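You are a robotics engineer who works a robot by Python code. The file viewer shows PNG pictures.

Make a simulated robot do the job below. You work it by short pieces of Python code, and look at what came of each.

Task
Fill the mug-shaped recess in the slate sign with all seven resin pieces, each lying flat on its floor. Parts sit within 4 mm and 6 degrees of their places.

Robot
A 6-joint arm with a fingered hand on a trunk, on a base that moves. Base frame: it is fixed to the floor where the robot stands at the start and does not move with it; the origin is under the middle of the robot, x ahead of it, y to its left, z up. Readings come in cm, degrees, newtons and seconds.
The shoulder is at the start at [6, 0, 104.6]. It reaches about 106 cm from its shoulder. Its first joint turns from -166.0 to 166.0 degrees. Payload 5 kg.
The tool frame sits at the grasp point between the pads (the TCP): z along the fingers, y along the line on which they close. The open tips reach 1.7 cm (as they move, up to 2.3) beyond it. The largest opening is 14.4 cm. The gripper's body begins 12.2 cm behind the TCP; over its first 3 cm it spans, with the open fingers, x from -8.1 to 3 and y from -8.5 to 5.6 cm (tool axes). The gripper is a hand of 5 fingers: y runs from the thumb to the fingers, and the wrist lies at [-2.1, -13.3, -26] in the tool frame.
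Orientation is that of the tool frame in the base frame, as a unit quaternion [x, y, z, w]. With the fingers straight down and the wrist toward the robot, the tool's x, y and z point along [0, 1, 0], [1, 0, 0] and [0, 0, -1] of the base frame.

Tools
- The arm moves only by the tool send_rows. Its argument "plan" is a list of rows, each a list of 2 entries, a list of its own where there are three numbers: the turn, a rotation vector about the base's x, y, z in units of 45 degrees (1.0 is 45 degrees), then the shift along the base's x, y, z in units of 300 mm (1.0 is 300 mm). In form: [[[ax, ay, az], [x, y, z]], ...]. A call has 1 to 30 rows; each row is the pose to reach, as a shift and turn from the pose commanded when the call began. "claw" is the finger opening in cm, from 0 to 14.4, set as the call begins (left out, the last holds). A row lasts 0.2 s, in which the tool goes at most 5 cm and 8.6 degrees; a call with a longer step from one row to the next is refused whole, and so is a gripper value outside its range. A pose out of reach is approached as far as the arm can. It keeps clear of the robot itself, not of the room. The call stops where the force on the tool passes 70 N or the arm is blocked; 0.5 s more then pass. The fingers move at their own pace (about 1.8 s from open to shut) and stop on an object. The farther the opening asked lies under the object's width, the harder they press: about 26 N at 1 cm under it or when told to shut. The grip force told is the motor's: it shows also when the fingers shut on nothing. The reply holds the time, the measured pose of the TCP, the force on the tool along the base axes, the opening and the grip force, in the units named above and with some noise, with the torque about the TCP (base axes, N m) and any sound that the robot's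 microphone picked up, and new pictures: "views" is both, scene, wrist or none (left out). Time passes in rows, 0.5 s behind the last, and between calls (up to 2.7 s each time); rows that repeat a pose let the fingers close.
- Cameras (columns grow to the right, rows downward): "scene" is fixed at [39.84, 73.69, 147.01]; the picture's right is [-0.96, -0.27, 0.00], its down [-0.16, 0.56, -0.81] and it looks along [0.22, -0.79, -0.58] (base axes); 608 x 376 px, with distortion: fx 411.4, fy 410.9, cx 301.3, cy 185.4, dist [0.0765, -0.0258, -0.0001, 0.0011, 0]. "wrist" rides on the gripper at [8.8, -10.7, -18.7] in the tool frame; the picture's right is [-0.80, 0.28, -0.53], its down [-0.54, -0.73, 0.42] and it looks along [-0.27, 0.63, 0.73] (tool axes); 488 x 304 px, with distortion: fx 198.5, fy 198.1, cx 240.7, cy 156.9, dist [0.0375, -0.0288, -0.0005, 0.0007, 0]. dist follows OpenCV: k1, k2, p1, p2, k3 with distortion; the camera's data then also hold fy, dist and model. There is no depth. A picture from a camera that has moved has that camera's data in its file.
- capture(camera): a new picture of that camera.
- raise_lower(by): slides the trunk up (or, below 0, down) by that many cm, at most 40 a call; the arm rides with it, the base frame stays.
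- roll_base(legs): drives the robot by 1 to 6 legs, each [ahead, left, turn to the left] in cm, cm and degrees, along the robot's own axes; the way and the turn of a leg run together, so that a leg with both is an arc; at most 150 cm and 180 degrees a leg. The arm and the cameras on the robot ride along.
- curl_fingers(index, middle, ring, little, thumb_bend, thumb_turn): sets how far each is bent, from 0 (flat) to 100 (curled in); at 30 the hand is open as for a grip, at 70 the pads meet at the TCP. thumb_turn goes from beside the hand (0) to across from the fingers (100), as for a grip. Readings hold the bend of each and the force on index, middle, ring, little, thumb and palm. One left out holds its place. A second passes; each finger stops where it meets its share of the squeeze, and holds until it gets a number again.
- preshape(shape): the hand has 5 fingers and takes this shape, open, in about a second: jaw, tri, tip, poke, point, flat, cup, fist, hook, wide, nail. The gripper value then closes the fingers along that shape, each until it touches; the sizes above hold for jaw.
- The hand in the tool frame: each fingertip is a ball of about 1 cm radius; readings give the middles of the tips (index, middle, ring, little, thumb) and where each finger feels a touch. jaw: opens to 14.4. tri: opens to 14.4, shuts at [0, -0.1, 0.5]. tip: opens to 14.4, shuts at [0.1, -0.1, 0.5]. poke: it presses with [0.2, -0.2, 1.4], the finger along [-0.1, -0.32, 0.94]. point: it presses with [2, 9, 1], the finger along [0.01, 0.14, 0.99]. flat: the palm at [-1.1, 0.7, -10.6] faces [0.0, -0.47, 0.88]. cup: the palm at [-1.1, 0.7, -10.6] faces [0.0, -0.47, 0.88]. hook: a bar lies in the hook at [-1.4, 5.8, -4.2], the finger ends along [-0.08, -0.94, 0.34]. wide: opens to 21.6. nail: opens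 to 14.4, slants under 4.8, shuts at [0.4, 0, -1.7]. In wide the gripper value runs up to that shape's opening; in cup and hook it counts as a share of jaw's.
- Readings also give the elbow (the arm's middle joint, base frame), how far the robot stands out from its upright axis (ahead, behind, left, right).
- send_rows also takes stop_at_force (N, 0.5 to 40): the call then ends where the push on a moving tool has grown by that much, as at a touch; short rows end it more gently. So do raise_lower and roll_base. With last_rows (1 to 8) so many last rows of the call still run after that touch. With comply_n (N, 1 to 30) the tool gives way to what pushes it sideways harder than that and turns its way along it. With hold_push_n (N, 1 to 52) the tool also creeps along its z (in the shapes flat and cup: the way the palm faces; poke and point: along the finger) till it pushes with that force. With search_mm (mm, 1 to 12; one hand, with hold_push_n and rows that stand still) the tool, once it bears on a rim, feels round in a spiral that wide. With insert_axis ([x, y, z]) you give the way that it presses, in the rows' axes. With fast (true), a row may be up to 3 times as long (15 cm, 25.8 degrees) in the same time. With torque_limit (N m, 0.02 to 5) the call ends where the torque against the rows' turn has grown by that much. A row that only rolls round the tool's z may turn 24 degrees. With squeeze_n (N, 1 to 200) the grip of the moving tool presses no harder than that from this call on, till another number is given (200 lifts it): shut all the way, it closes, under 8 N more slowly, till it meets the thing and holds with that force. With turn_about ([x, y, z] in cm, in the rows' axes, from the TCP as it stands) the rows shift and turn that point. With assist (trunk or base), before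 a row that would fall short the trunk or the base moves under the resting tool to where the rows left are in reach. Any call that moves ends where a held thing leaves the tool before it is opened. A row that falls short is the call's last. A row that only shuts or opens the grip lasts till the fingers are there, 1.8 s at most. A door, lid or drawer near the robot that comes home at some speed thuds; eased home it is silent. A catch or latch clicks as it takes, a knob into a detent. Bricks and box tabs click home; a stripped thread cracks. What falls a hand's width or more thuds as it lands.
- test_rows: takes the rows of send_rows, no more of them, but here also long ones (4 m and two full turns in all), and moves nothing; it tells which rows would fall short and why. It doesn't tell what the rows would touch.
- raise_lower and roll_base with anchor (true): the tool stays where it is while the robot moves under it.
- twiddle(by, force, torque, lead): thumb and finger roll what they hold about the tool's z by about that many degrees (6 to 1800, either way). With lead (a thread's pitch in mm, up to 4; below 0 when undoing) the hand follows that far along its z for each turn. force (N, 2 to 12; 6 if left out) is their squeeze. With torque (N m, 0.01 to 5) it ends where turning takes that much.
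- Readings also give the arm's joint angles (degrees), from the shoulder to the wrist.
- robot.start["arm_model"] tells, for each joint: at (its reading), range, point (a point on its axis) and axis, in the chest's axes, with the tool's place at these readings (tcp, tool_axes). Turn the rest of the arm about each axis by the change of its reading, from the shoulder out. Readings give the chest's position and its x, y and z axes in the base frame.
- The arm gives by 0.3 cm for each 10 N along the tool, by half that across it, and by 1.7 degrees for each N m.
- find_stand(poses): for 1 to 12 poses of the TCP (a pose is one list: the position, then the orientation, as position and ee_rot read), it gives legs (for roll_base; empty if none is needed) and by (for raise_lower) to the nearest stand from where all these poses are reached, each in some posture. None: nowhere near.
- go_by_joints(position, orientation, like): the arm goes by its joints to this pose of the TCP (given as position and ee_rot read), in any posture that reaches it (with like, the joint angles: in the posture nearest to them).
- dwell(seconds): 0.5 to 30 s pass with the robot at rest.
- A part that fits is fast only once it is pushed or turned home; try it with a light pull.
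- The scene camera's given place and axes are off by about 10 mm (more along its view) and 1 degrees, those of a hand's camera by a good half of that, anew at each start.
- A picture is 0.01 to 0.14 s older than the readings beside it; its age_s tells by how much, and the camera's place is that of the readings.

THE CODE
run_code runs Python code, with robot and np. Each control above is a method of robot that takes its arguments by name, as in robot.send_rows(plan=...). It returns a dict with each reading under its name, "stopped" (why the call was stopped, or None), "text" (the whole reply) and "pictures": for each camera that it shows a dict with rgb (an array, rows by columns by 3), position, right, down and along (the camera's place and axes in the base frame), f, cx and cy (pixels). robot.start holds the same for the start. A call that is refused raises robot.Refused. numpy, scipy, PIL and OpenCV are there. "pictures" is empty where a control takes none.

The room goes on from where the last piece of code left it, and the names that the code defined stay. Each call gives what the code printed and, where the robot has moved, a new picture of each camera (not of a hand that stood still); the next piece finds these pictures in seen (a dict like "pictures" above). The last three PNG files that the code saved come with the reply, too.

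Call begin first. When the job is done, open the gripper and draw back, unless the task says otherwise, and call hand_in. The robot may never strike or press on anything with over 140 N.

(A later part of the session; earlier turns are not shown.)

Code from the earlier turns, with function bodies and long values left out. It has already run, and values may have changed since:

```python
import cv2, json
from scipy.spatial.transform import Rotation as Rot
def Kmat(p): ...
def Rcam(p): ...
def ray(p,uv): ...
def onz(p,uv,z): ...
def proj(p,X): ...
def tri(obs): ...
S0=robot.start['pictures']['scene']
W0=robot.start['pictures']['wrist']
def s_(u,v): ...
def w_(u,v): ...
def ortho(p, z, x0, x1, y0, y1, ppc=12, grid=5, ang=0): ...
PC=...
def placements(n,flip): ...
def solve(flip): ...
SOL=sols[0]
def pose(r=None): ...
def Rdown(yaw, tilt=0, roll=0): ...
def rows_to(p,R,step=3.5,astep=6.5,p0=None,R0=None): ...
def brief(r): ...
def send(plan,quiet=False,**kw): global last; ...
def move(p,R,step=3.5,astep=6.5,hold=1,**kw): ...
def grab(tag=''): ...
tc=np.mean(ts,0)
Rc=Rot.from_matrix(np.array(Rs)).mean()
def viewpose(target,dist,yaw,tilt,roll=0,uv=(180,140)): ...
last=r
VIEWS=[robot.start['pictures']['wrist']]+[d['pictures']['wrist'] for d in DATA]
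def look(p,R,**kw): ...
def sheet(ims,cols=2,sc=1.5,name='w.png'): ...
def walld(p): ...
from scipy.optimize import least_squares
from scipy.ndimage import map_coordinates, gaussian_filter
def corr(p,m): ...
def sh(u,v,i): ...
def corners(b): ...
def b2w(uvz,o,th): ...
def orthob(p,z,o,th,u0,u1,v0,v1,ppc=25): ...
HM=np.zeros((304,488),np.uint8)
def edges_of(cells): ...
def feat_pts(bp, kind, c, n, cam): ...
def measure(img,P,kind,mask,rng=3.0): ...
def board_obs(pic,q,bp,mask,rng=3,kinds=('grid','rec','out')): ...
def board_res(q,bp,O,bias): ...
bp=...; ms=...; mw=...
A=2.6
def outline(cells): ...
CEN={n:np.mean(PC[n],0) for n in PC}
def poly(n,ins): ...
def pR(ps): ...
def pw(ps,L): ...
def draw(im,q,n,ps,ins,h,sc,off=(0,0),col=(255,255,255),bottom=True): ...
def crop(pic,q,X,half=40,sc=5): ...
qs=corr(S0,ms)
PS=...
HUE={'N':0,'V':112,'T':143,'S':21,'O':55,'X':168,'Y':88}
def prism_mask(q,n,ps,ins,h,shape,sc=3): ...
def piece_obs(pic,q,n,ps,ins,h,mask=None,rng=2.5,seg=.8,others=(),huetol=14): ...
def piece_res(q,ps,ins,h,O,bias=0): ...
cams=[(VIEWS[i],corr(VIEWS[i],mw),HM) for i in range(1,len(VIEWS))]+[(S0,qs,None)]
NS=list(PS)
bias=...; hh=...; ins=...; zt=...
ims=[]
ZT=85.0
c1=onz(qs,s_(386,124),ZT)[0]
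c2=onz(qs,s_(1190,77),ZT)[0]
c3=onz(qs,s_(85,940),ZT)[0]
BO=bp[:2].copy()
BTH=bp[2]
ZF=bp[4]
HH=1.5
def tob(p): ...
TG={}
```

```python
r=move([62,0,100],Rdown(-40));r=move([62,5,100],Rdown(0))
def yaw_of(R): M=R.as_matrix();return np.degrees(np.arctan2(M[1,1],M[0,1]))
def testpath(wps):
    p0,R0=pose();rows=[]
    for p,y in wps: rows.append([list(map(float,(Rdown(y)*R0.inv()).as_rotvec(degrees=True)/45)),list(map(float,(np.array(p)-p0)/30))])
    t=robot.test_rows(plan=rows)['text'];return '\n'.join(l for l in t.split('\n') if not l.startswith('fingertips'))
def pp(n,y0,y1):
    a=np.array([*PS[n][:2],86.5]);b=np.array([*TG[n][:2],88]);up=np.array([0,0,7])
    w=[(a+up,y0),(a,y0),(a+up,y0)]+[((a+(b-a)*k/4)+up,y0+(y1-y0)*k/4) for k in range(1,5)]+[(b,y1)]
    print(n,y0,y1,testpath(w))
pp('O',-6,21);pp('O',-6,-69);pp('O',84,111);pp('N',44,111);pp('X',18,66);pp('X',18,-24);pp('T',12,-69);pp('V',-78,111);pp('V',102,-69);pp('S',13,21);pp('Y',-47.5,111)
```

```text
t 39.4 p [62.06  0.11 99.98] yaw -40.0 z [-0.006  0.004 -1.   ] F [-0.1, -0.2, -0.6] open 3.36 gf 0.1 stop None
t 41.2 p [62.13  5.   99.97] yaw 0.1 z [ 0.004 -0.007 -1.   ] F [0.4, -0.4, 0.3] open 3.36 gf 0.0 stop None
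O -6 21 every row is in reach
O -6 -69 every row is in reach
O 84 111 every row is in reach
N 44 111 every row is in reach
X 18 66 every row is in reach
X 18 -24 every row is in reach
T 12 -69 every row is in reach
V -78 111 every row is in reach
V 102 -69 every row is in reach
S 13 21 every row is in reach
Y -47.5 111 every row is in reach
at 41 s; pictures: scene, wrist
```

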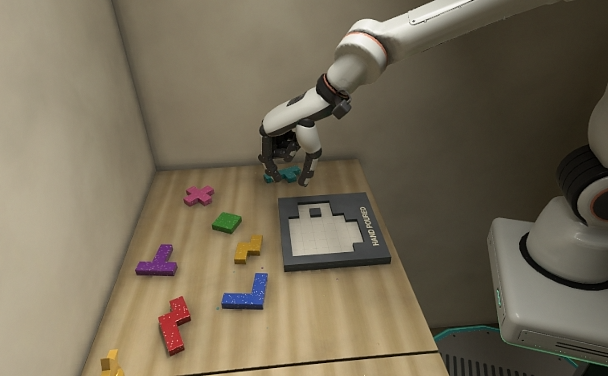

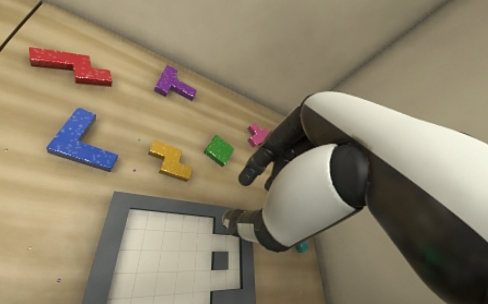

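```python
AM=robot.start['arm_model']
def fk(qd,chest_z=104.71):
    p=np.array(AM['tcp'],float);R=Rot.from_matrix(np.array(AM['tool_axes']).T)
    for i in range(6,-1,-1):
        if i==2:continue
        ax=np.array(AM['axis'][i]);r=Rot.from_rotvec(ax/np.linalg.norm(ax)*(qd[i]-AM['at'][i]),degrees=True);c=np.array(AM['point'][i])
        p=r.apply(p-c)+c;R=r*R
    return p+[0,0,chest_z],R
def ik(p,R,q0,cz):
    f=least_squares(lambda q:np.r_[fk(q,cz)[0]-p,(fk(q,cz)[1]*R.inv()).as_rotvec(degrees=True),q[2]],q0);return f.x,f.cost
print(fk(last['joint angles'])[0],last['position'],last['joint angles'])
for cz in (104.7,90):
    print(cz)
    for n,y0,y1 in [('O',-6,-69),('N',44,111),('X',18,66),('T',12,-69),('V',-78,111),('S',13,21),('Y',-47.5,111)]:
        q1,c1=ik(np.array([*PS[n][:2],86.5]),Rdown(y0),last['joint angles'],cz);q2,c2=ik(np.array([*TG[n][:2],88]),Rdown(y1),last['joint angles'],cz)
        print(n,q1.round(0),q2.round(0),round(c1+c2,3))
```

```text
[ 62.063   4.856 100.205] [62.13, 5.0, 99.97] [-3.9, 0.1, 0.0, 115.1, -14.0, 32.2, -0.3]
104.7
O [ -6.  32.   0.  92. -26.  23.  23.] [-21.   5.  -0. 128. -64.  66. 102.] 0.0
N [-21.  43.  -0.  74.  18.  36. -52.] [   6.   23.   -0.  104.    8.   89. -159.] 0.0
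X [  6.  54.  -0.  55.  12.  45. -50.] [  16.   16.   -0.  115.   30.   63. -129.] 0.0
T [-14.  50.   0.  62. -12.  36.  -5.] [-20.  19.  -0. 110. -64.  69.  96.] 0.0
V [-35.  43.   0.  74. -64.  97.  94.] [  13.   36.   -0.   83.   -1.  101. -165.] 0.0
S [ -9.  23.  -0. 107.   6.  15. -16.] [ -4.   7.   0. 127.  39.  17. -60.] 0.0
Y [  8.  27.   0. 100. -57.  36.  67.] [   2.   24.   -0.  102.   10.   87. -155.] 0.0
90
O [ -6.  24.   0.  83. -23.  43.   7.] [-21.  -6.  -0. 118. -64.  87.  78.] 0.0
N [-21.  37.  -0.  64.   5.  54. -46.] [   6.   14.    0.   95.   -3.  110. -158.] 0.0
X [  6.  51.  -0.  39.  -0.  66. -48.] [  16.    5.    0.  105.   16.   81. -120.] 0.0
T [-14.  45.  -0.  49. -17.  56. -12.] [-20.  10.  -0. 100. -64.  87.  76.] 0.0
V [-35.  37.  -0.  63. -73. 117.  75.] [  13.   29.   -0.   73.  -12.  123. -167.] 0.0
S [ -9.  13.   0.  98.  -5.  37. -16.] [ -4.  -5.   0. 117.   8.  39. -39.] 0.0
Y [  8.  18.  -0.  91. -46.  53.  43.] [   2.   15.    0.   93.   -0.  107. -153.] 0.0
at 41 s; pictures: none, as the robot has not moved
```

```python
r=move([60,15,111],Rdown(10))
r=robot.raise_lower(by=-12);last=r;brief(r);print(r['chest position'],r['joint angles'])
def settle(p,R,tol=.03,atol=.15,n=3,**kw):
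    for i in range(n):
        p0,R0=pose()
        if np.linalg.norm(np.array(p)-p0)<tol and np.degrees((R*R0.inv()).magnitude())<atol:break
        r=move(p,R,hold=1,quiet=True,**kw)
        if r['stopped']:break
    return last
def tips(r=None):
    r=r or last;p,R=pose(r);T=np.array(r['fingertips']);return p+R.apply(T[[0,4]])
r=move([52,23,89],Rdown(21),claw=5.0,hold=3);r=settle([52,23,89],Rdown(21));brief(r);print(r['fingertips'],tips())
r=move([52,23,87.2],Rdown(21),step=.6)
r=move([52,23,85.9],Rdown(21),step=.08,hold=0,stop_at_force=2,views='both');print(r['text']);print(tips())
TOUCH=r
r=move([52,23,90],Rdown(21))
```

```text
t 42.7 p [ 59.99  14.98 111.18] yaw 9.8 z [-0.003  0.003 -1.   ] F [0.4, 0.6, 0.0] open 3.36 gf 0.0 stop None
t 44.7 p [59.96 14.97 99.18] yaw 9.8 z [-0.003  0.005 -1.   ] F [0.4, 0.1, -0.2] open 3.36 gf 0.1 stop None
[0.01, 0.06, 92.8] [-14.1, -4.2, 0.0, 103.9, -16.6, 50.6, -7.3]
t 46.3 p [51.92 23.01 88.99] yaw 21.1 z [ 0.  0. -1.] F [0.5, 0.3, 0.1] open 4.89 gf 0.0 stop None
t 47.8 p [52.11 23.02 89.12] yaw 21.1 z [ 0.  0. -1.] F [0.5, 0.2, 0.4] open 4.89 gf 0.0 stop None
[[0.04, 3.49, 0.62], [-1.18, -0.47, -6.67], [-3.52, -0.93, -7.9], [-5.24, -1.18, -8.65], [-0.01, -3.57, 0.38]] [[55.352 24.313 88.5  ]
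 [48.783 21.726 88.74 ]]
t 48.9 p [52.08 23.04 87.21] yaw 21.1 z [ 0.  0. -1.] F [-0.4, 0.7, 0.1] open 4.89 gf 0.1 stop None
t 51.1 p [52.08 22.93 86.82] yaw 20.6 z [ 0.002 -0.001 -1.   ] F [-0.3, 0.8, 0.2] open 4.9 gf 0.0 stop stopped in row 8: the force on the tool changed by as much as was asked; the commanded pose now lies on the row's line, as far along as the tool got
clock: 51.1
position: [52.08, 22.93, 86.82]
ee_rot: [0.569, 0.822, 0.0, 0.001]
ft_force: [-0.3, 0.8, 0.2]
moment: [-0.02, 0.03, 0.0]
opening: 4.9
gripper_force: 0.0
shape: tip
bend: [56.0, 93.0, 95.0, 96.0, 56.0, 100.0]
finger forces: [0.6, 0.0, 0.0, 0.1, 0.5, 0.1]
fingertips: [[0.04, 3.49, 0.62], [-1.18, -0.47, -6.67], [-3.52, -0.93, -7.9], [-5.24, -1.18, -8.65], [-0.01, -3.57, 0.38]]
touch: [[0.38, 3.67, 1.76], -, -, -, [0.48, -4.07, 1.8]]
joint angles: [-25.3, -7.0, 0.0, 124.4, -14.0, 29.7, 2.1]
elbow: [5.55, -0.12, 128.34]
joints allow a turn about the tool's z of: [0.0, 0.0]
trunk travel left (down, up): [-33.6, 25.4]
robot x, y, heading: [0.14, -0.24, -0.0]
stands out: [58.8, 31.9, 31.9, 31.9]
chest position: [-0.01, 0.07, 92.8]
chest axes: [[1.0, 0.0, -0.0004], [0.0, 1.0, -0.0008], [0.0004, 0.0008, 1.0]]
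stopped in row 8: the force on the tool changed by as much as was asked; the commanded pose now lies on the row's line, as far along as the tool got
[[55.333 24.196 86.204]
 [48.743 21.663 86.436]]
t 51.7 p [51.68 23.06 89.85] yaw 21.0 z [ 0.002 -0.001 -1.   ] F [-0.2, -0.2, 0.3] open 4.9 gf 0.0 stop None
at 52 s; pictures: scene, wrist
```

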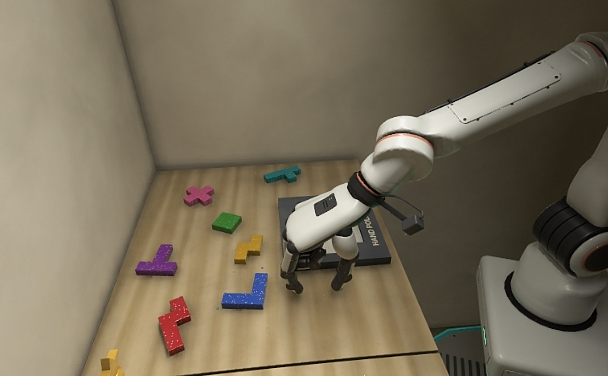

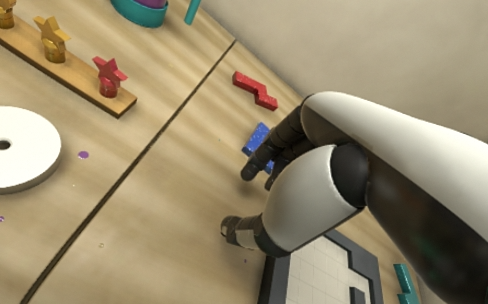

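```python
def rel(dp=(0,0,0),dr=(0,0,0),n=1,hold=0,**kw):
    pl=[[list(map(float,np.array(dr)*i/n/45)),list(map(float,np.array(dp)*i/n/30))] for i in range(1,n+1)]
    return send(pl+[pl[-1]]*hold,**kw)
p0,R0=pose();cum=np.zeros(3)
for d in [(0,0,0)]+[(.06,0,0)]*4+[(-.06,0,0)]*4+[(0,.06,0)]*4+[(0,-.06,0)]*4+[(0,0,-.1)]*3+[(0,0,0)]*2:
    r=rel(d,hold=1,quiet=True);cum+=d;p,R=pose();print(cum.round(2),(p-p0).round(2),(R*R0.inv()).as_rotvec(degrees=True).round(2),r['joint angles'])
```

```text
[0. 0. 0.] [0.01 0.   0.  ] [0.06 0.09 0.  ] [-25.4, -8.8, 0.0, 121.6, -14.0, 35.2, -1.2]
[0.06 0.   0.  ] [ 0.15 -0.14  0.03] [0.06 0.09 0.  ] [-25.3, -8.8, 0.0, 121.5, -13.9, 35.2, -1.4]
[0.12 0.   0.  ] [0.27 0.06 0.16] [0.06 0.09 0.  ] [-25.2, -8.7, 0.0, 121.4, -13.9, 35.2, -1.6]
[0.18 0.   0.  ] [0.26 0.06 0.15] [0.06 0.09 0.  ] [-25.2, -8.7, 0.0, 121.4, -13.9, 35.2, -1.5]
[0.24 0.   0.  ] [ 0.55 -0.04  0.06] [0.06 0.09 0.  ] [-25.1, -8.6, 0.0, 121.3, -13.7, 35.2, -1.8]
[0.18 0.   0.  ] [ 0.54 -0.04  0.05] [0.06 0.09 0.  ] [-25.1, -8.6, 0.0, 121.3, -13.7, 35.2, -1.7]
[0.12 0.   0.  ] [ 0.43 -0.08  0.05] [0.06 0.09 0.  ] [-25.2, -8.6, 0.0, 121.4, -13.9, 35.1, -1.5]
[0.06 0.   0.  ] [0.31 0.1  0.05] [0.06 0.09 0.  ] [-25.3, -8.7, 0.0, 121.5, -14.0, 35.2, -1.4]
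[0. 0. 0.] [0.3  0.09 0.04] [0.06 0.09 0.  ] [-25.3, -8.7, 0.0, 121.5, -13.9, 35.2, -1.4]
[0.   0.06 0.  ] [0.18 0.09 0.07] [0.06 0.09 0.  ] [-25.4, -8.8, 0.0, 121.5, -14.1, 35.3, -1.2]
[0.   0.12 0.  ] [0.24 0.08 0.16] [0.06 0.09 0.  ] [-25.5, -8.8, 0.0, 121.6, -14.2, 35.2, -1.0]
[0.   0.18 0.  ] [ 0.25  0.28 -0.04] [0.06 0.09 0.  ] [-25.6, -8.7, 0.0, 121.5, -14.3, 35.2, -0.9]
[0.   0.24 0.  ] [0.12 0.18 0.22] [0.06 0.09 0.  ] [-25.7, -8.8, 0.0, 121.5, -14.4, 35.3, -0.7]
[0.   0.18 0.  ] [0.28 0.17 0.17] [0.06 0.09 0.  ] [-25.6, -8.7, 0.0, 121.4, -14.3, 35.3, -0.9]
[0.   0.12 0.  ] [0.15 0.08 0.1 ] [0.06 0.09 0.  ] [-25.6, -8.7, 0.0, 121.5, -14.3, 35.2, -0.9]
[0.   0.06 0.  ] [0.12 0.05 0.17] [0.06 0.09 0.  ] [-25.5, -8.8, 0.0, 121.5, -14.2, 35.3, -1.1]
[0. 0. 0.] [0.31 0.03 0.07] [0.06 0.09 0.  ] [-25.3, -8.8, 0.0, 121.5, -14.0, 35.2, -1.3]
[ 0.   0.  -0.1] [ 0.17 -0.01 -0.03] [0.06 0.09 0.  ] [-25.3, -8.8, 0.0, 121.7, -13.9, 35.1, -1.3]
[ 0.   0.  -0.2] [ 0.21  0.02 -0.17] [0.06 0.09 0.  ] [-25.3, -8.7, 0.0, 121.8, -13.9, 34.8, -1.2]
[ 0.   0.  -0.3] [ 0.22  0.01 -0.16] [0.06 0.09 0.  ] [-25.3, -8.7, 0.0, 121.8, -13.9, 34.8, -1.2]
[ 0.   0.  -0.3] [ 0.22  0.01 -0.16] [0.06 0.09 0.  ] [-25.3, -8.7, 0.0, 121.8, -14.0, 34.8, -1.2]
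[ 0.   0.  -0.3] [ 0.22  0.01 -0.16] [0.06 0.09 0.  ] [-25.3, -8.7, 0.0, 121.8, -14.0, 34.8, -1.2]
at 64 s; pictures: scene, wrist
```

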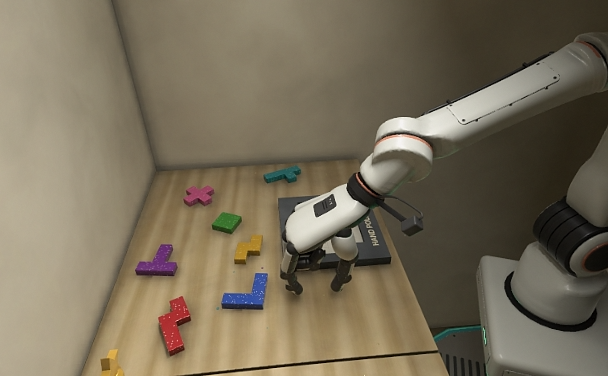

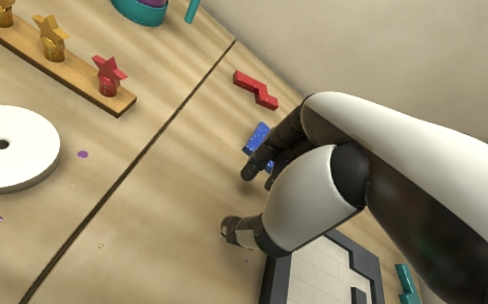

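```python
CP=p0+np.array([.215,.03,.08])+cum; CR=pose()[1]; VP=np.full(3,.03**2); VR=.15**2
def send(plan,quiet=False,**kw):
    global last,CP,CR,VP,VR
    r=robot.send_rows(plan=plan,**kw);last=r
    dp=np.array(plan[-1][1])*30;dr=np.array(plan[-1][0])*45
    p,R=pose(r)
    if r['stopped']:
        n=np.linalg.norm(dp)
        if n>0:
            t=np.clip((p-CP)@dp/n**2,0,1);CP=CP+dp*t;CR=Rot.from_rotvec(dr*t,degrees=True)*CR;VP=VP+(dp/n*.15)**2+.0004
    else:
        CP=CP+dp;CR=Rot.from_rotvec(dr,degrees=True)*CR
        VP=VP+(.003*np.linalg.norm(dp))**2+(.001*np.linalg.norm(dr))**2;VR=VR+(.002*np.linalg.norm(dr))**2+(.003*np.linalg.norm(dp))**2
        if np.linalg.norm(p-CP)>.45: print('!! off command',(p-CP).round(2))
        if np.linalg.norm(dp)>.15 or np.linalg.norm(dr)>.5:
            k=VP/(VP+.085**2);CP=CP+k*(p-CP);VP=VP*(1-k)
            k=VR/(VR+.25**2);CR=Rot.from_rotvec(k*(R*CR.inv()).as_rotvec())*CR;VR*=1-k
    if not quiet or r['stopped']: brief(r)
    return r
def brief(r):
    p,R=pose(r)
    print('t',r['clock'],'p',p,'cmd',CP.round(2),'yaw %.1f/%.1f'%(yaw_of(R),yaw_of(CR)),'F',r.get('mean force',r['ft_force']),'open',r['opening'],'gf',r['gripper_force'],'ff',r['finger forces'][0],r['finger forces'][4],'stop',(r['stopped'] or '')[:60],r.get('sound',''))
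def move(p,R,step=3.5,astep=6.5,hold=1,**kw):
    pl=rows_to(p,R,step,astep,CP,CR)
    while len(pl)+hold>30:
        r=send(pl[:25],quiet=True,**{k:v for k,v in kw.items() if k!='views'})
        if r['stopped']: return r
        pl=rows_to(p,R,step,astep,CP,CR)
    return send(pl+[pl[-1]]*hold,**kw)
im,off=crop(TOUCH['pictures']['scene'],qs,[52,23,88],40,12)
im2,off=crop(TOUCH['pictures']['wrist'],corr(TOUCH['pictures']['wrist'],mw),[52,23,87],60,8)
sheet([im,im2],2,.8)
```

```text
at 64 s; pictures: w.png
```

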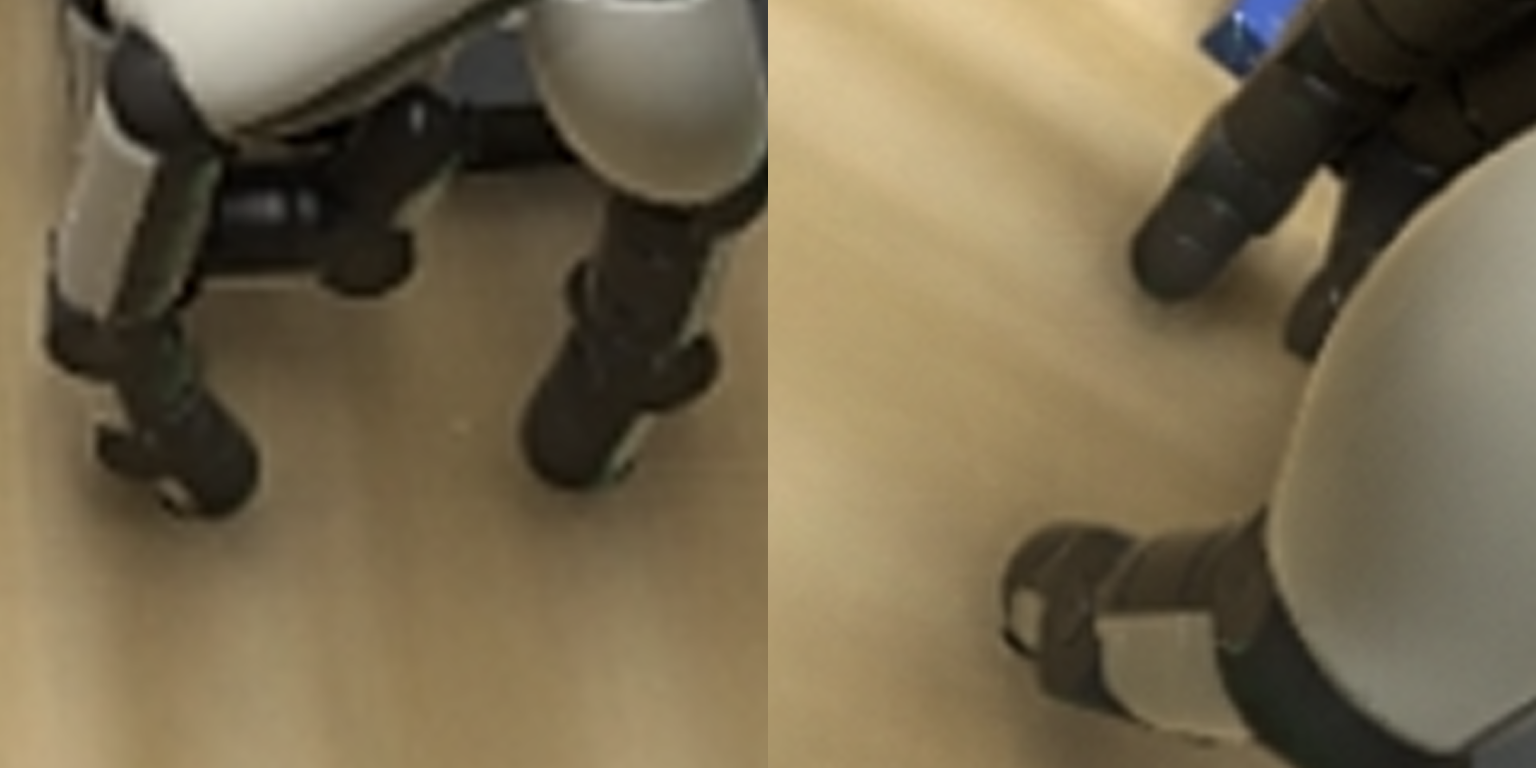

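```python
def pert(q,e):
    # e: shift (base, cm) and turn (base, deg) about the TCP
    Rm=Rcam(q);T=q['position']-(Rot.from_matrix(Rm)*Rc.inv()).apply(tc)
    r=Rot.from_rotvec(e[3:6],degrees=True);o=dict(q);o['position']=T+r.apply(q['position']-T)+e[:3]
    o['right'],o['down'],o['along']=(r.as_matrix()@Rm).T;return o
VIEWS.append(TOUCH['pictures']['wrist'])
vi=list(range(1,14));E={i:np.zeros(6) for i in vi}
def board_pts(bp,O):
    ox,oy,th,a,zf,zt,g,u0,u1,v0,v1=bp[:11]
    k=np.array([o[0] for o in O]);c=np.array([o[1] for o in O]);n=np.array([o[2] for o in O])
    q=c*a+n*g*np.isin(k,['recf','rect'])[:,None];z=np.where(np.isin(k,['grid','recf']),zf,zt)
    m=k=='out'
    q[m&(n[:,0]<0),0]=u0;q[m&(n[:,0]>0),0]=u1;q[m&(n[:,1]<0),1]=v0;q[m&(n[:,1]>0),1]=v1
    return b2w(np.c_[q,z],(ox,oy),th),k
def board_res(q,bp,O,bias):
    if not O:return np.zeros(0)
    X,k=board_pts(bp,O);uv=proj(q,X)
    return ((uv-np.array([o[3] for o in O]))*np.array([o[4] for o in O])).sum(1)+np.where(k=='grid',0,np.where(k=='out',bp[13],bias))
zt=86.5
for it in range(2):
    Q={i:pert(corr(VIEWS[i],mw),E[i]) for i in vi};qs=corr(S0,ms)
    OB={i:board_obs(VIEWS[i],Q[i],bp,HM,2) for i in vi};OS=board_obs(S0,qs,bp,None,2)
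    OP={(n,i):piece_obs(VIEWS[i],Q[i],n,PS[n],ins,hh,HM,2) for n in NS for i in vi};OPS={n:piece_obs(S0,qs,n,PS[n],ins,hh,None,2) for n in NS}
    def res(x):
        mw_,ms_,bp_=x[:6],x[6:12],x[12:26];i_,h_,z_=x[26:29];P=x[29:50].reshape(7,3);e=x[50:].reshape(-1,6);r=[]
        ps={n:[P[k,0],P[k,1],z_,P[k,2],0,0] for k,n in enumerate(NS)}
        for j,i in enumerate(vi):
            q=pert(corr(VIEWS[i],mw_),e[j]);r.append(board_res(q,bp_,OB[i],bp_[11])/.3)
            r+=[piece_res(q,ps[n],i_,h_,OP[n,i])/.5 for n in NS]
        q=corr(S0,ms_);r.append(board_res(q,bp_,OS,bp_[12])/.3);r+=[piece_res(q,ps[n],i_,h_,OPS[n])/.5 for n in NS]
        return np.concatenate(r+[mw_/.6,ms_,bp_[11:]/.15,(e[:,:3]/.085).ravel(),(e[:,3:]/.25).ravel(),[(z_-h_-85.03)/.1]])
    f=least_squares(res,np.r_[mw,ms,bp,ins,hh,zt,np.concatenate([[PS[n][0],PS[n][1],PS[n][3]] for n in NS]),np.concatenate([E[i] for i in vi])],loss='soft_l1',f_scale=1.5,max_nfev=15)
    x=f.x;mw,ms,bp=x[:6],x[6:12],x[12:26];ins,hh,zt=x[26:29]
    for k,n in enumerate(NS):PS[n]=[x[29+3*k],x[30+3*k],zt,x[31+3*k],0,0]
    for j,i in enumerate(vi):E[i]=x[50+6*j:56+6*j]
    print(mw,ms,bp,x[26:29],np.std(f.fun))
print(np.sqrt(np.diag(np.linalg.inv(f.jac.T@f.jac)))[:29])
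print(np.array([E[i] for i in vi]).std(0))
for n in NS:print(n,np.round(PS[n],2))
print([np.std(board_res(pert(corr(VIEWS[i],mw),E[i]),bp,OB[i],bp[11])).round(2) for i in vi if OB[i]])
```

```text
[-0.462  0.525  0.08  -0.006  0.561  0.087] [-0.163 -0.472  0.218  0.849 -0.264  0.644] [44.417  8.887 20.991  2.598 86.399 87.137 -0.011 -2.379 20.602 -4.401 17.579  0.138  0.065  0.141] [ 0.126  1.505 86.522] 0.5602152527677197
[-0.464  0.527  0.083 -0.     0.564  0.09 ] [-0.159 -0.475  0.224  0.845 -0.266  0.656] [44.418  8.889 20.992  2.599 86.393 87.129 -0.008 -2.38  20.606 -4.402 17.583  0.122  0.05   0.143] [ 0.129  1.51  86.533] 0.5965905370691857
[0.06  0.054 0.086 0.092 0.084 0.12  0.196 0.127 0.156 0.063 0.121 0.083 0.045 0.049 0.11  0.004 0.082 0.084 0.014 0.014 0.044 0.017 0.034 0.104 0.072 0.106
 0.006 0.018 0.082]
[0.026 0.064 0.061 0.077 0.123 0.058]
N [ 74.82  34.37  86.53 -45.54   0.     0.  ]
V [ 64.36  25.07  86.53 -77.48   0.     0.  ]
T [85.53 21.86 86.53 12.11  0.    0.  ]
S [ 69.15  13.45  86.53 -77.08   0.     0.  ]
O [77.37  6.46 86.53 -5.86  0.    0.  ]
X [ 88.66  -1.67  86.53 -27.02   0.     0.  ]
Y [  70.6   -16.42   86.53 -137.69    0.      0.  ]
[np.float64(0.11), np.float64(0.11), np.float64(0.08), np.float64(0.09), np.float64(0.09), np.float64(0.08), np.float64(0.14), np.float64(0.08), np.float64(0.09), np.float64(0.09), np.float64(0.0), np.float64(0.22), np.float64(0.14)]
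at 64 s; pictures: none, as the robot has not moved
```

```python
BO=bp[:2].copy();BTH=bp[2];ZF=bp[4];ZS=bp[5];INS=.128;HH=1.5;ZT=85.02
for n,(s,(fl,k)) in SOL.items():
    c=(np.mean(list(s),0)+.5)*A;TG[n]=[*b2w([*c,ZF+HH],BO,BTH)[0],BTH-90+90*k,0,0]
def cmdcam(pic):
    # wrist camera at the tracked pose
    q=dict(pic);q['position']=CP+CR.apply(tc);q['right'],q['down'],q['along']=(CR*Rc).as_matrix().T
    return corr(q,mw)
tc=np.array([8.794,-10.806,-18.72]);Rc=Rot.from_matrix(np.array([(v['tool'][1].inv()*Rot.from_matrix(Rcam(v))).as_matrix() for v in VIEWS if 'tool' in v])).mean()
tc=np.mean([v['tool'][1].inv().apply(v['position']-v['tool'][0]) for v in VIEWS if 'tool' in v],0);print(tc)
def cap(c): return robot.capture(camera=c)['pictures'][c]
def handmask(pic,n=None):
    hsv=cv2.cvtColor(cv2.GaussianBlur(pic['rgb'],(0,0),.7),cv2.COLOR_RGB2HSV).astype(int)
    reg=np.zeros((304,488),np.uint8);cv2.fillPoly(reg,[np.array([(205,205),(225,150),(298,88),(320,84),(488,128),(488,304),(400,304),(280,275),(205,265)])],1)
    core=np.zeros_like(reg);cv2.fillPoly(core,[np.array([(262,205),(280,172),(298,150),(300,95),(320,88),(488,130),(488,304),(410,304),(368,215),(280,252),(258,238)])],1)
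    m=((hsv[...,2]<85)&(hsv[...,1]<125))|(hsv[...,1]<55)
    if n: m&=~((abs((hsv[...,0]-HUE[n]+90)%180-90)<10)&(hsv[...,1]>(170 if n=='S' else 90)))
    m=(m&(reg>0)).astype(np.uint8)|core
    m=cv2.morphologyEx(m,cv2.MORPH_OPEN,np.ones((3,3),np.uint8));m=cv2.morphologyEx(m,cv2.MORPH_CLOSE,np.ones((5,5),np.uint8))
    return cv2.dilate(m,np.ones((3,3),np.uint8))
def fit_piece(n,ps,cams,sig=(1,1,.02,10,.05,.05),rngs=(4,2.5,2),others=()):
    ps0=np.array(ps,float);ps=ps0.copy();sig=np.array(sig)
    for rg in rngs:
        O=[piece_obs(p,q,n,ps,INS,HH,m,rg,others=others) for p,q,m in cams]
        f=least_squares(lambda x:np.concatenate([piece_res(c[1],x,INS,HH,o)/.45 for c,o in zip(cams,O)]+[(x-ps0)/sig]),ps,loss='soft_l1',f_scale=1.2);ps=f.x
    sd=np.sqrt(np.diag(np.linalg.inv(f.jac.T@f.jac)))
    print(n,'fit',ps.round(2),'sd',sd.round(2),'n',[len(o) for o in O],'rms',[np.std(piece_res(c[1],ps,INS,HH,o)).round(2) if o else 0 for c,o in zip(cams,O)])
    fit_piece.O=O
    return ps
def show(n,ps,cams,name='w.png',extra=(),O=True):
    ims=[]
    for j,(p,q,m) in enumerate(cams):
        sc=6 if p['rgb'].shape[0]==304 else 10;half=360//sc
        im,off=crop(p,q,ps[:3],half,sc);raw=im.copy()
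        for on,ops in extra: draw(im,q,on,ops,INS,HH,sc,off,(255,255,0),False)
        draw(im,q,n,ps,INS,HH,sc,off)
        if O:
            for o in fit_piece.O[j]:cv2.circle(im,tuple(np.round((o[3]-off+.5)*sc-.5).astype(int)),2,(255,0,255),-1)
        ims.append(im)
    sheet(ims,2,1,name)
def grip_pose(ps,g,dy):
    # g: grip point in cell coords of the piece, dy: tool yaw relative to the piece
    return pw(ps,[*g,0])[:2],ps[3]+dy
xy,y=grip_pose(PS['O'],(0,0),0)
move([52,23,94],Rdown(21));r=move([*xy,94],Rdown(y),claw=6.9);r=move([*xy,89.5],Rdown(y),step=1.5,hold=2)
print(r['fingertips'])
w=cap('wrist');s=cap('scene');cams=[(w,cmdcam(w),handmask(w,'O')),(s,qs,None)]
ps=fit_piece('O',PS['O'],cams[:1]);ps=fit_piece('O',PS['O'],cams[1:]);ps=fit_piece('O',PS['O'],cams);show('O',ps,cams)
```

```text
[  8.781 -10.802 -18.87 ]
t 65.2 p [52.06 23.04 94.04] cmd [52.01 23.01 94.01] yaw 21.0/21.0 F [0.4, 0.2, 0.2] open 4.9 gf 0.1 ff 0.0 0.1 stop  
t 67.8 p [77.35  6.19 93.88] cmd [77.36  6.3  93.93] yaw -5.6/-5.8 F [0.0, 0.8, 0.4] open 6.72 gf 0.1 ff 0.1 0.1 stop  
t 69.1 p [77.27  6.46 89.36] cmd [77.33  6.46 89.45] yaw -5.6/-5.8 F [-0.02, -0.23, -0.04] open 6.72 gf 0.0 ff 0.0 0.1 stop  
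[[0.0, 4.45, 0.62], [-1.32, -0.57, -6.71], [-3.52, -0.93, -7.9], [-5.24, -1.18, -8.65], [0.01, -4.54, 0.44]]
O fit [77.39  6.43 86.54 -5.78  0.   -0.  ] sd [0.03 0.02 0.02 0.81 0.05 0.05] n [16] rms [np.float64(0.14)]
O fit [77.32  6.47 86.53 -5.64  0.    0.  ] sd [0.04 0.05 0.02 1.47 0.05 0.05] n [19] rms [np.float64(0.06)]
O fit [77.37  6.43 86.53 -5.81  0.   -0.  ] sd [0.03 0.02 0.02 0.72 0.05 0.05] n [16, 19] rms [np.float64(0.16), np.float64(0.16)]
at 69 s; pictures: scene, wrist, w.png
```

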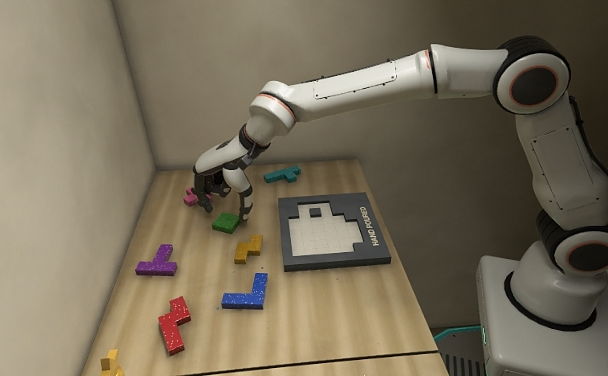

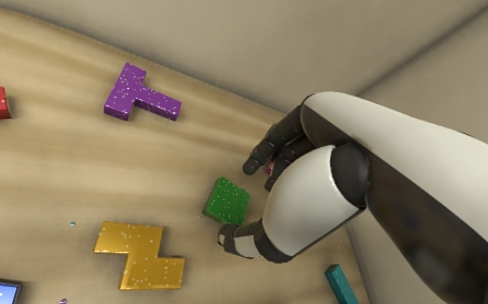

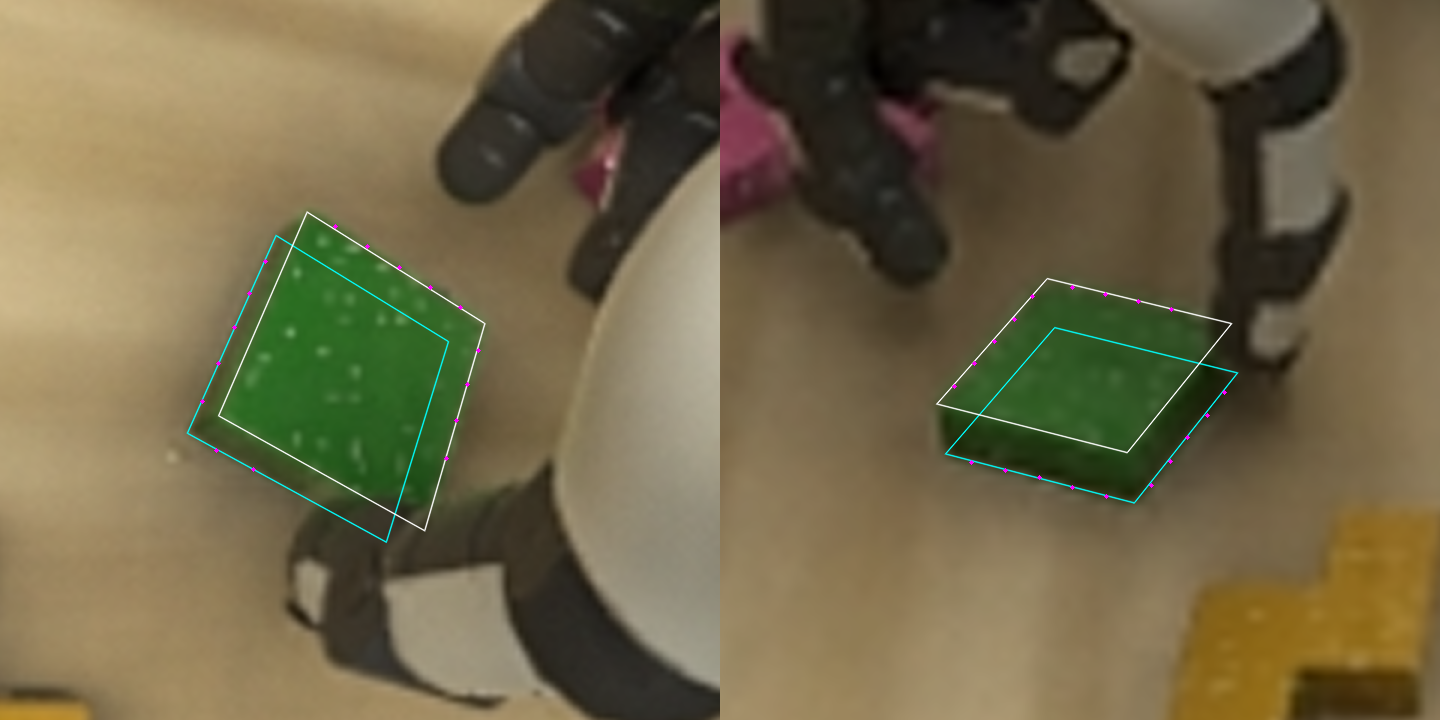

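```python
print(np.array([v['tool'][1].inv().apply(v['position']-v['tool'][0]) for v in VIEWS if 'tool' in v]))
print(w['position'],CP+CR.apply(tc))
r=move([*xy,87.4],Rdown(y),step=.7)
r=move([*xy,86.2],Rdown(y),step=.06,hold=0,stop_at_force=2);print(r['text'])
```

```text
[[  8.864 -10.831 -18.855]
 [  8.855 -10.764 -18.881]
 [  8.761 -10.762 -18.654]
 [  8.719 -10.807 -18.841]
 [  8.814 -10.792 -18.899]
 [  8.766 -10.802 -18.897]
 [  8.702 -10.604 -18.937]
 [  8.933 -10.817 -18.828]
 [  8.617 -10.888 -18.993]
 [  8.782 -11.013 -18.883]
 [  8.78  -10.737 -18.903]]
[ 67.61  16.32 108.36] [ 67.478  16.307 108.311]
t 70.1 p [77.41  6.56 87.5 ] cmd [77.38  6.49 87.43] yaw -5.6/-5.8 F [-0.3, -0.4, 0.1] open 6.72 gf 0.1 ff 0.1 0.0 stop  
t 73.8 p [77.46  6.63 86.68] cmd [77.37  6.47 86.68] yaw -6.2/-5.8 F [1.0, 0.8, 0.1] open 6.81 gf 0.1 ff 0.0 0.8 stop stopped in row 16: the force on the tool changed by as much  
clock: 73.8
position: [77.46, 6.63, 86.68]
ee_rot: [0.744, 0.668, 0.002, 0.002]
ft_force: [1.0, 0.8, 0.1]
moment: [0.01, 0.03, 0.01]
opening: 6.81
gripper_force: 0.1
shape: tip
bend: [50.0, 93.0, 95.0, 96.0, 51.0, 100.0]
finger forces: [0.0, 0.0, 0.1, 0.0, 0.8, 0.0]
fingertips: [[0.0, 4.45, 0.62], [-1.32, -0.57, -6.71], [-3.52, -0.93, -7.9], [-5.24, -1.18, -8.65], [-0.03, -4.56, 0.43]]
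touch: [-, -, -, -, [0.48, -4.97, 1.7]]
joint angles: [-5.8, 24.3, 0.0, 86.0, -23.1, 39.2, 10.3]
elbow: [24.01, 1.83, 123.72]
joints allow a turn about the tool's z of: [90.0, -90.0]
trunk travel left (down, up): [-33.6, 25.4]
robot x, y, heading: [0.14, -0.24, -0.0]
stands out: [85.0, 31.9, 31.9, 31.9]
chest position: [0.14, 0.06, 92.58]
chest axes: [[1.0, 0.0, -0.0014], [0.0, 1.0, -0.0006], [0.0014, 0.0006, 1.0]]
stopped in row 16: the force on the tool changed by as much as was asked; the commanded pose now lies on the row's line, as far along as the tool got
at 74 s; pictures: scene, wrist
```

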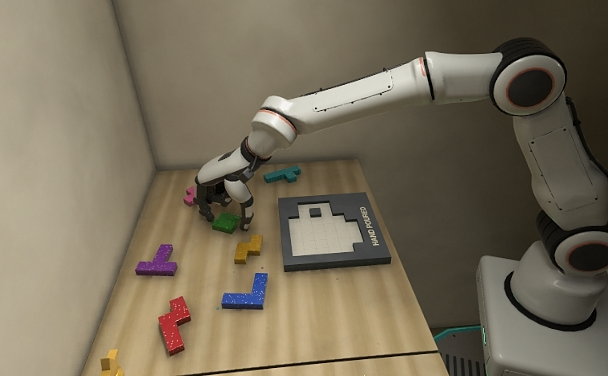

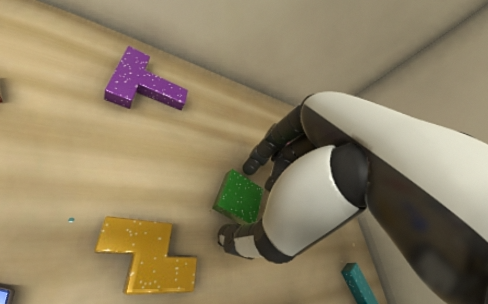

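```python
r=rel((0,0,.05),hold=7,claw=3.5,squeeze_n=10);print(r['text'])
w=cap('wrist');s=cap('scene');cams=[(w,corr(w,mw),handmask(w,'O')),(s,qs,None)]
ps=fit_piece('O',PS['O'],cams,sig=(1,1,.1,10,2,2));show('O',ps,cams)
```

```text
t 76.0 p [77.4   6.59 86.79] cmd [77.37  6.47 86.73] yaw -6.2/-5.8 F [0.05, -0.2, -0.14] open 4.57 gf 10.0 ff 8.8 8.7 stop  
clock: 76.0
position: [77.4, 6.59, 86.79]
ee_rot: [0.744, 0.668, 0.002, 0.002]
ft_force: [0.5, -0.2, 0.0]
mean force: [0.05, -0.2, -0.14]
moment: [-0.02, 0.03, 0.03]
opening: 4.57
gripper_force: 10.0
shape: tip
bend: [57.0, 100.0, 100.0, 100.0, 58.0, 100.0]
finger forces: [8.8, 0.0, 0.1, 0.0, 8.7, 0.1]
fingertips: [[0.04, 3.28, 0.66], [-1.22, -0.32, -8.31], [-3.52, -0.67, -9.3], [-5.26, -0.67, -10.02], [0.05, -3.39, 0.43]]
touch: [[-0.04, 2.66, 0.55], -, -, -, [0.01, -2.54, 0.36]]
joint angles: [-5.8, 24.2, 0.0, 86.0, -23.1, 39.1, 10.3]
elbow: [24.22, 1.8, 123.44]
joints allow a turn about the tool's z of: [90.0, -90.0]
trunk travel left (down, up): [-33.6, 25.4]
robot x, y, heading: [0.14, -0.24, -0.0]
stands out: [84.3, 31.9, 31.9, 31.9]
chest position: [0.14, 0.06, 92.58]
chest axes: [[1.0, 0.0, -0.0014], [0.0, 1.0, -0.0006], [0.0014, 0.0006, 1.0]]
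O fit [77.31  6.54 86.58 -5.1   0.86  0.57] sd [0.07 0.05 0.07 1.13 1.23 1.5 ] n [3, 17] rms [np.float64(0.05), np.float64(0.43)]
at 76 s; pictures: scene, wrist, w.png
```

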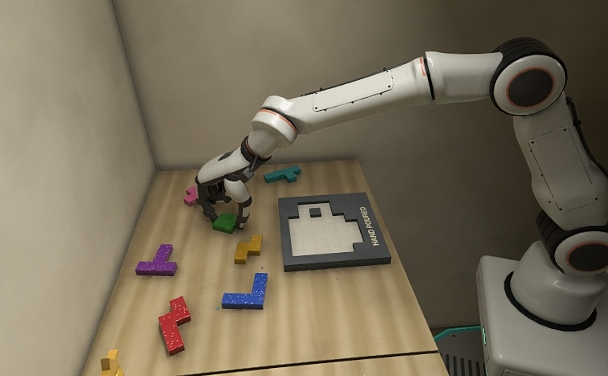

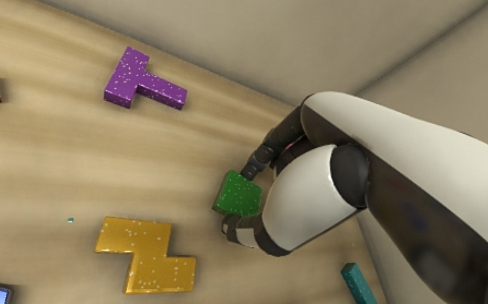

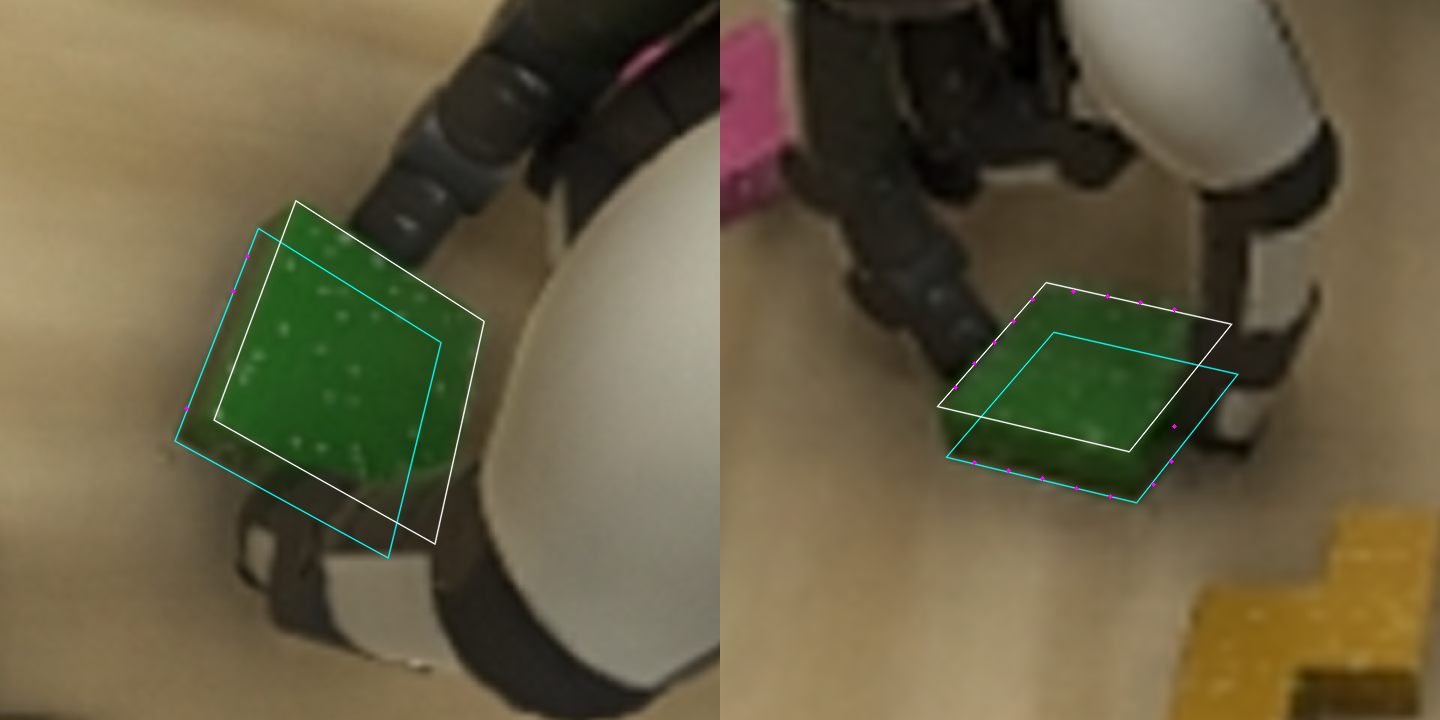

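```python
def toolpose(pic):
    R=Rot.from_matrix(Rcam(pic))*Rc.inv();return np.array(pic['position'])-R.apply(tc),R
def fingermask(pic,q,which=(4,),T=None):
    T=np.array(T if T is not None else last['fingertips']);p,R=toolpose(wlast)
    m=np.zeros(pic['rgb'].shape[:2],np.uint8)
    for k in which:
        sg=-1 if k==4 else 1;t=T[k]
        ch=[t,t+[0,sg*1.4,-2.2],np.array([0,sg*(4.2+.45*abs(t[1])),-5.0]),np.array([0,sg*5.5,-9])]
        for a,b in zip(ch[:-1],ch[1:]):
            for f_ in np.linspace(0,1,8):
                X=p+R.apply(a+(b-a)*f_);d=(X-q['position'])@q['along'];uv=proj(q,X)[0]
                cv2.circle(m,tuple(np.round(uv*8).astype(int)),int(8*q['f']*1.05/d),1,-1,8,3)
    if m.shape[0]==304: cv2.fillPoly(m,[np.array([(264,205),(280,172),(298,150),(300,95),(320,88),(488,130),(488,304),(410,304),(368,215),(280,252),(260,238)])],1)
    return m
def snap(scene=True):
    global wlast
    wlast=w=cap('wrist');q=corr(w,mw);c=[(w,q,fingermask(w,q))]
    if scene:
        s=cap('scene');p,R=toolpose(w);T=np.array(last['fingertips']);d=[np.linalg.norm(p+R.apply(T[k])-qs['position'])-np.linalg.norm(p-qs['position']) for k in (0,4)]
        c.append((s,qs,fingermask(s,qs,[k for k,dd in zip((0,4),d) if dd<1])))
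    return c
def to_tool(ps,tp):
    p,R=tp;return R.inv().apply(np.array(ps[:3])-p),R.inv()*pR(ps)
def from_tool(g,tp):
    p,R=tp;Rp=R*g[1];z=Rp.apply([0,0,1.]);ax=np.cross([0,0,1.],z);s=np.linalg.norm(ax);rv=ax/max(s,1e-9)*np.degrees(np.arcsin(s))
    M=(Rot.from_rotvec(rv,degrees=True).inv()*Rp).as_matrix()
    return np.array([*(p+R.apply(g[0])),np.degrees(np.arctan2(M[1,0],M[0,0])),rv[0],rv[1]])
cams=snap();ps=fit_piece('O',PS['O'],cams,sig=(1,1,.03,10,.3,.3));G=to_tool(ps,toolpose(wlast));print(G[0],toolpose(wlast)[0])
r=rel((0,0,2),n=3);r=rel((0,0,4),n=2,hold=2)
cams=snap();pr=from_tool(G,toolpose(wlast));print('pred',pr);ps=fit_piece('O',pr,cams,sig=(.5,.5,.5,5,5,5));show('O',ps,cams)
```

```text
O fit [77.36  6.54 86.54 -5.18  0.12  0.03] sd [0.03 0.03 0.03 0.75 0.31 0.3 ] n [13, 16] rms [np.float64(0.18), np.float64(0.2)]
[-0.057 -0.052  0.215] [77.414  6.587 86.753]
t 77.0 p [77.48  6.65 88.88] cmd [77.4   6.52 88.85] yaw -6.2/-5.9 F [0.0, -0.3, -0.1] open 4.57 gf 9.9 ff 8.7 8.7 stop  
t 77.9 p [77.35  6.45 92.86] cmd [77.39  6.5  92.85] yaw -6.2/-5.9 F [-0.27, 0.04, 0.12] open 4.51 gf 9.7 ff 8.7 8.7 stop  
pred [77.329  6.406 92.538 -5.3    0.09  -0.008]
O fit [77.43  6.38 92.51 -5.4   0.16  1.5 ] sd [0.07 0.05 0.07 0.88 1.05 1.63] n [15, 16] rms [np.float64(0.17), np.float64(0.49)]
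at 78 s; pictures: scene, wrist, w.png
```

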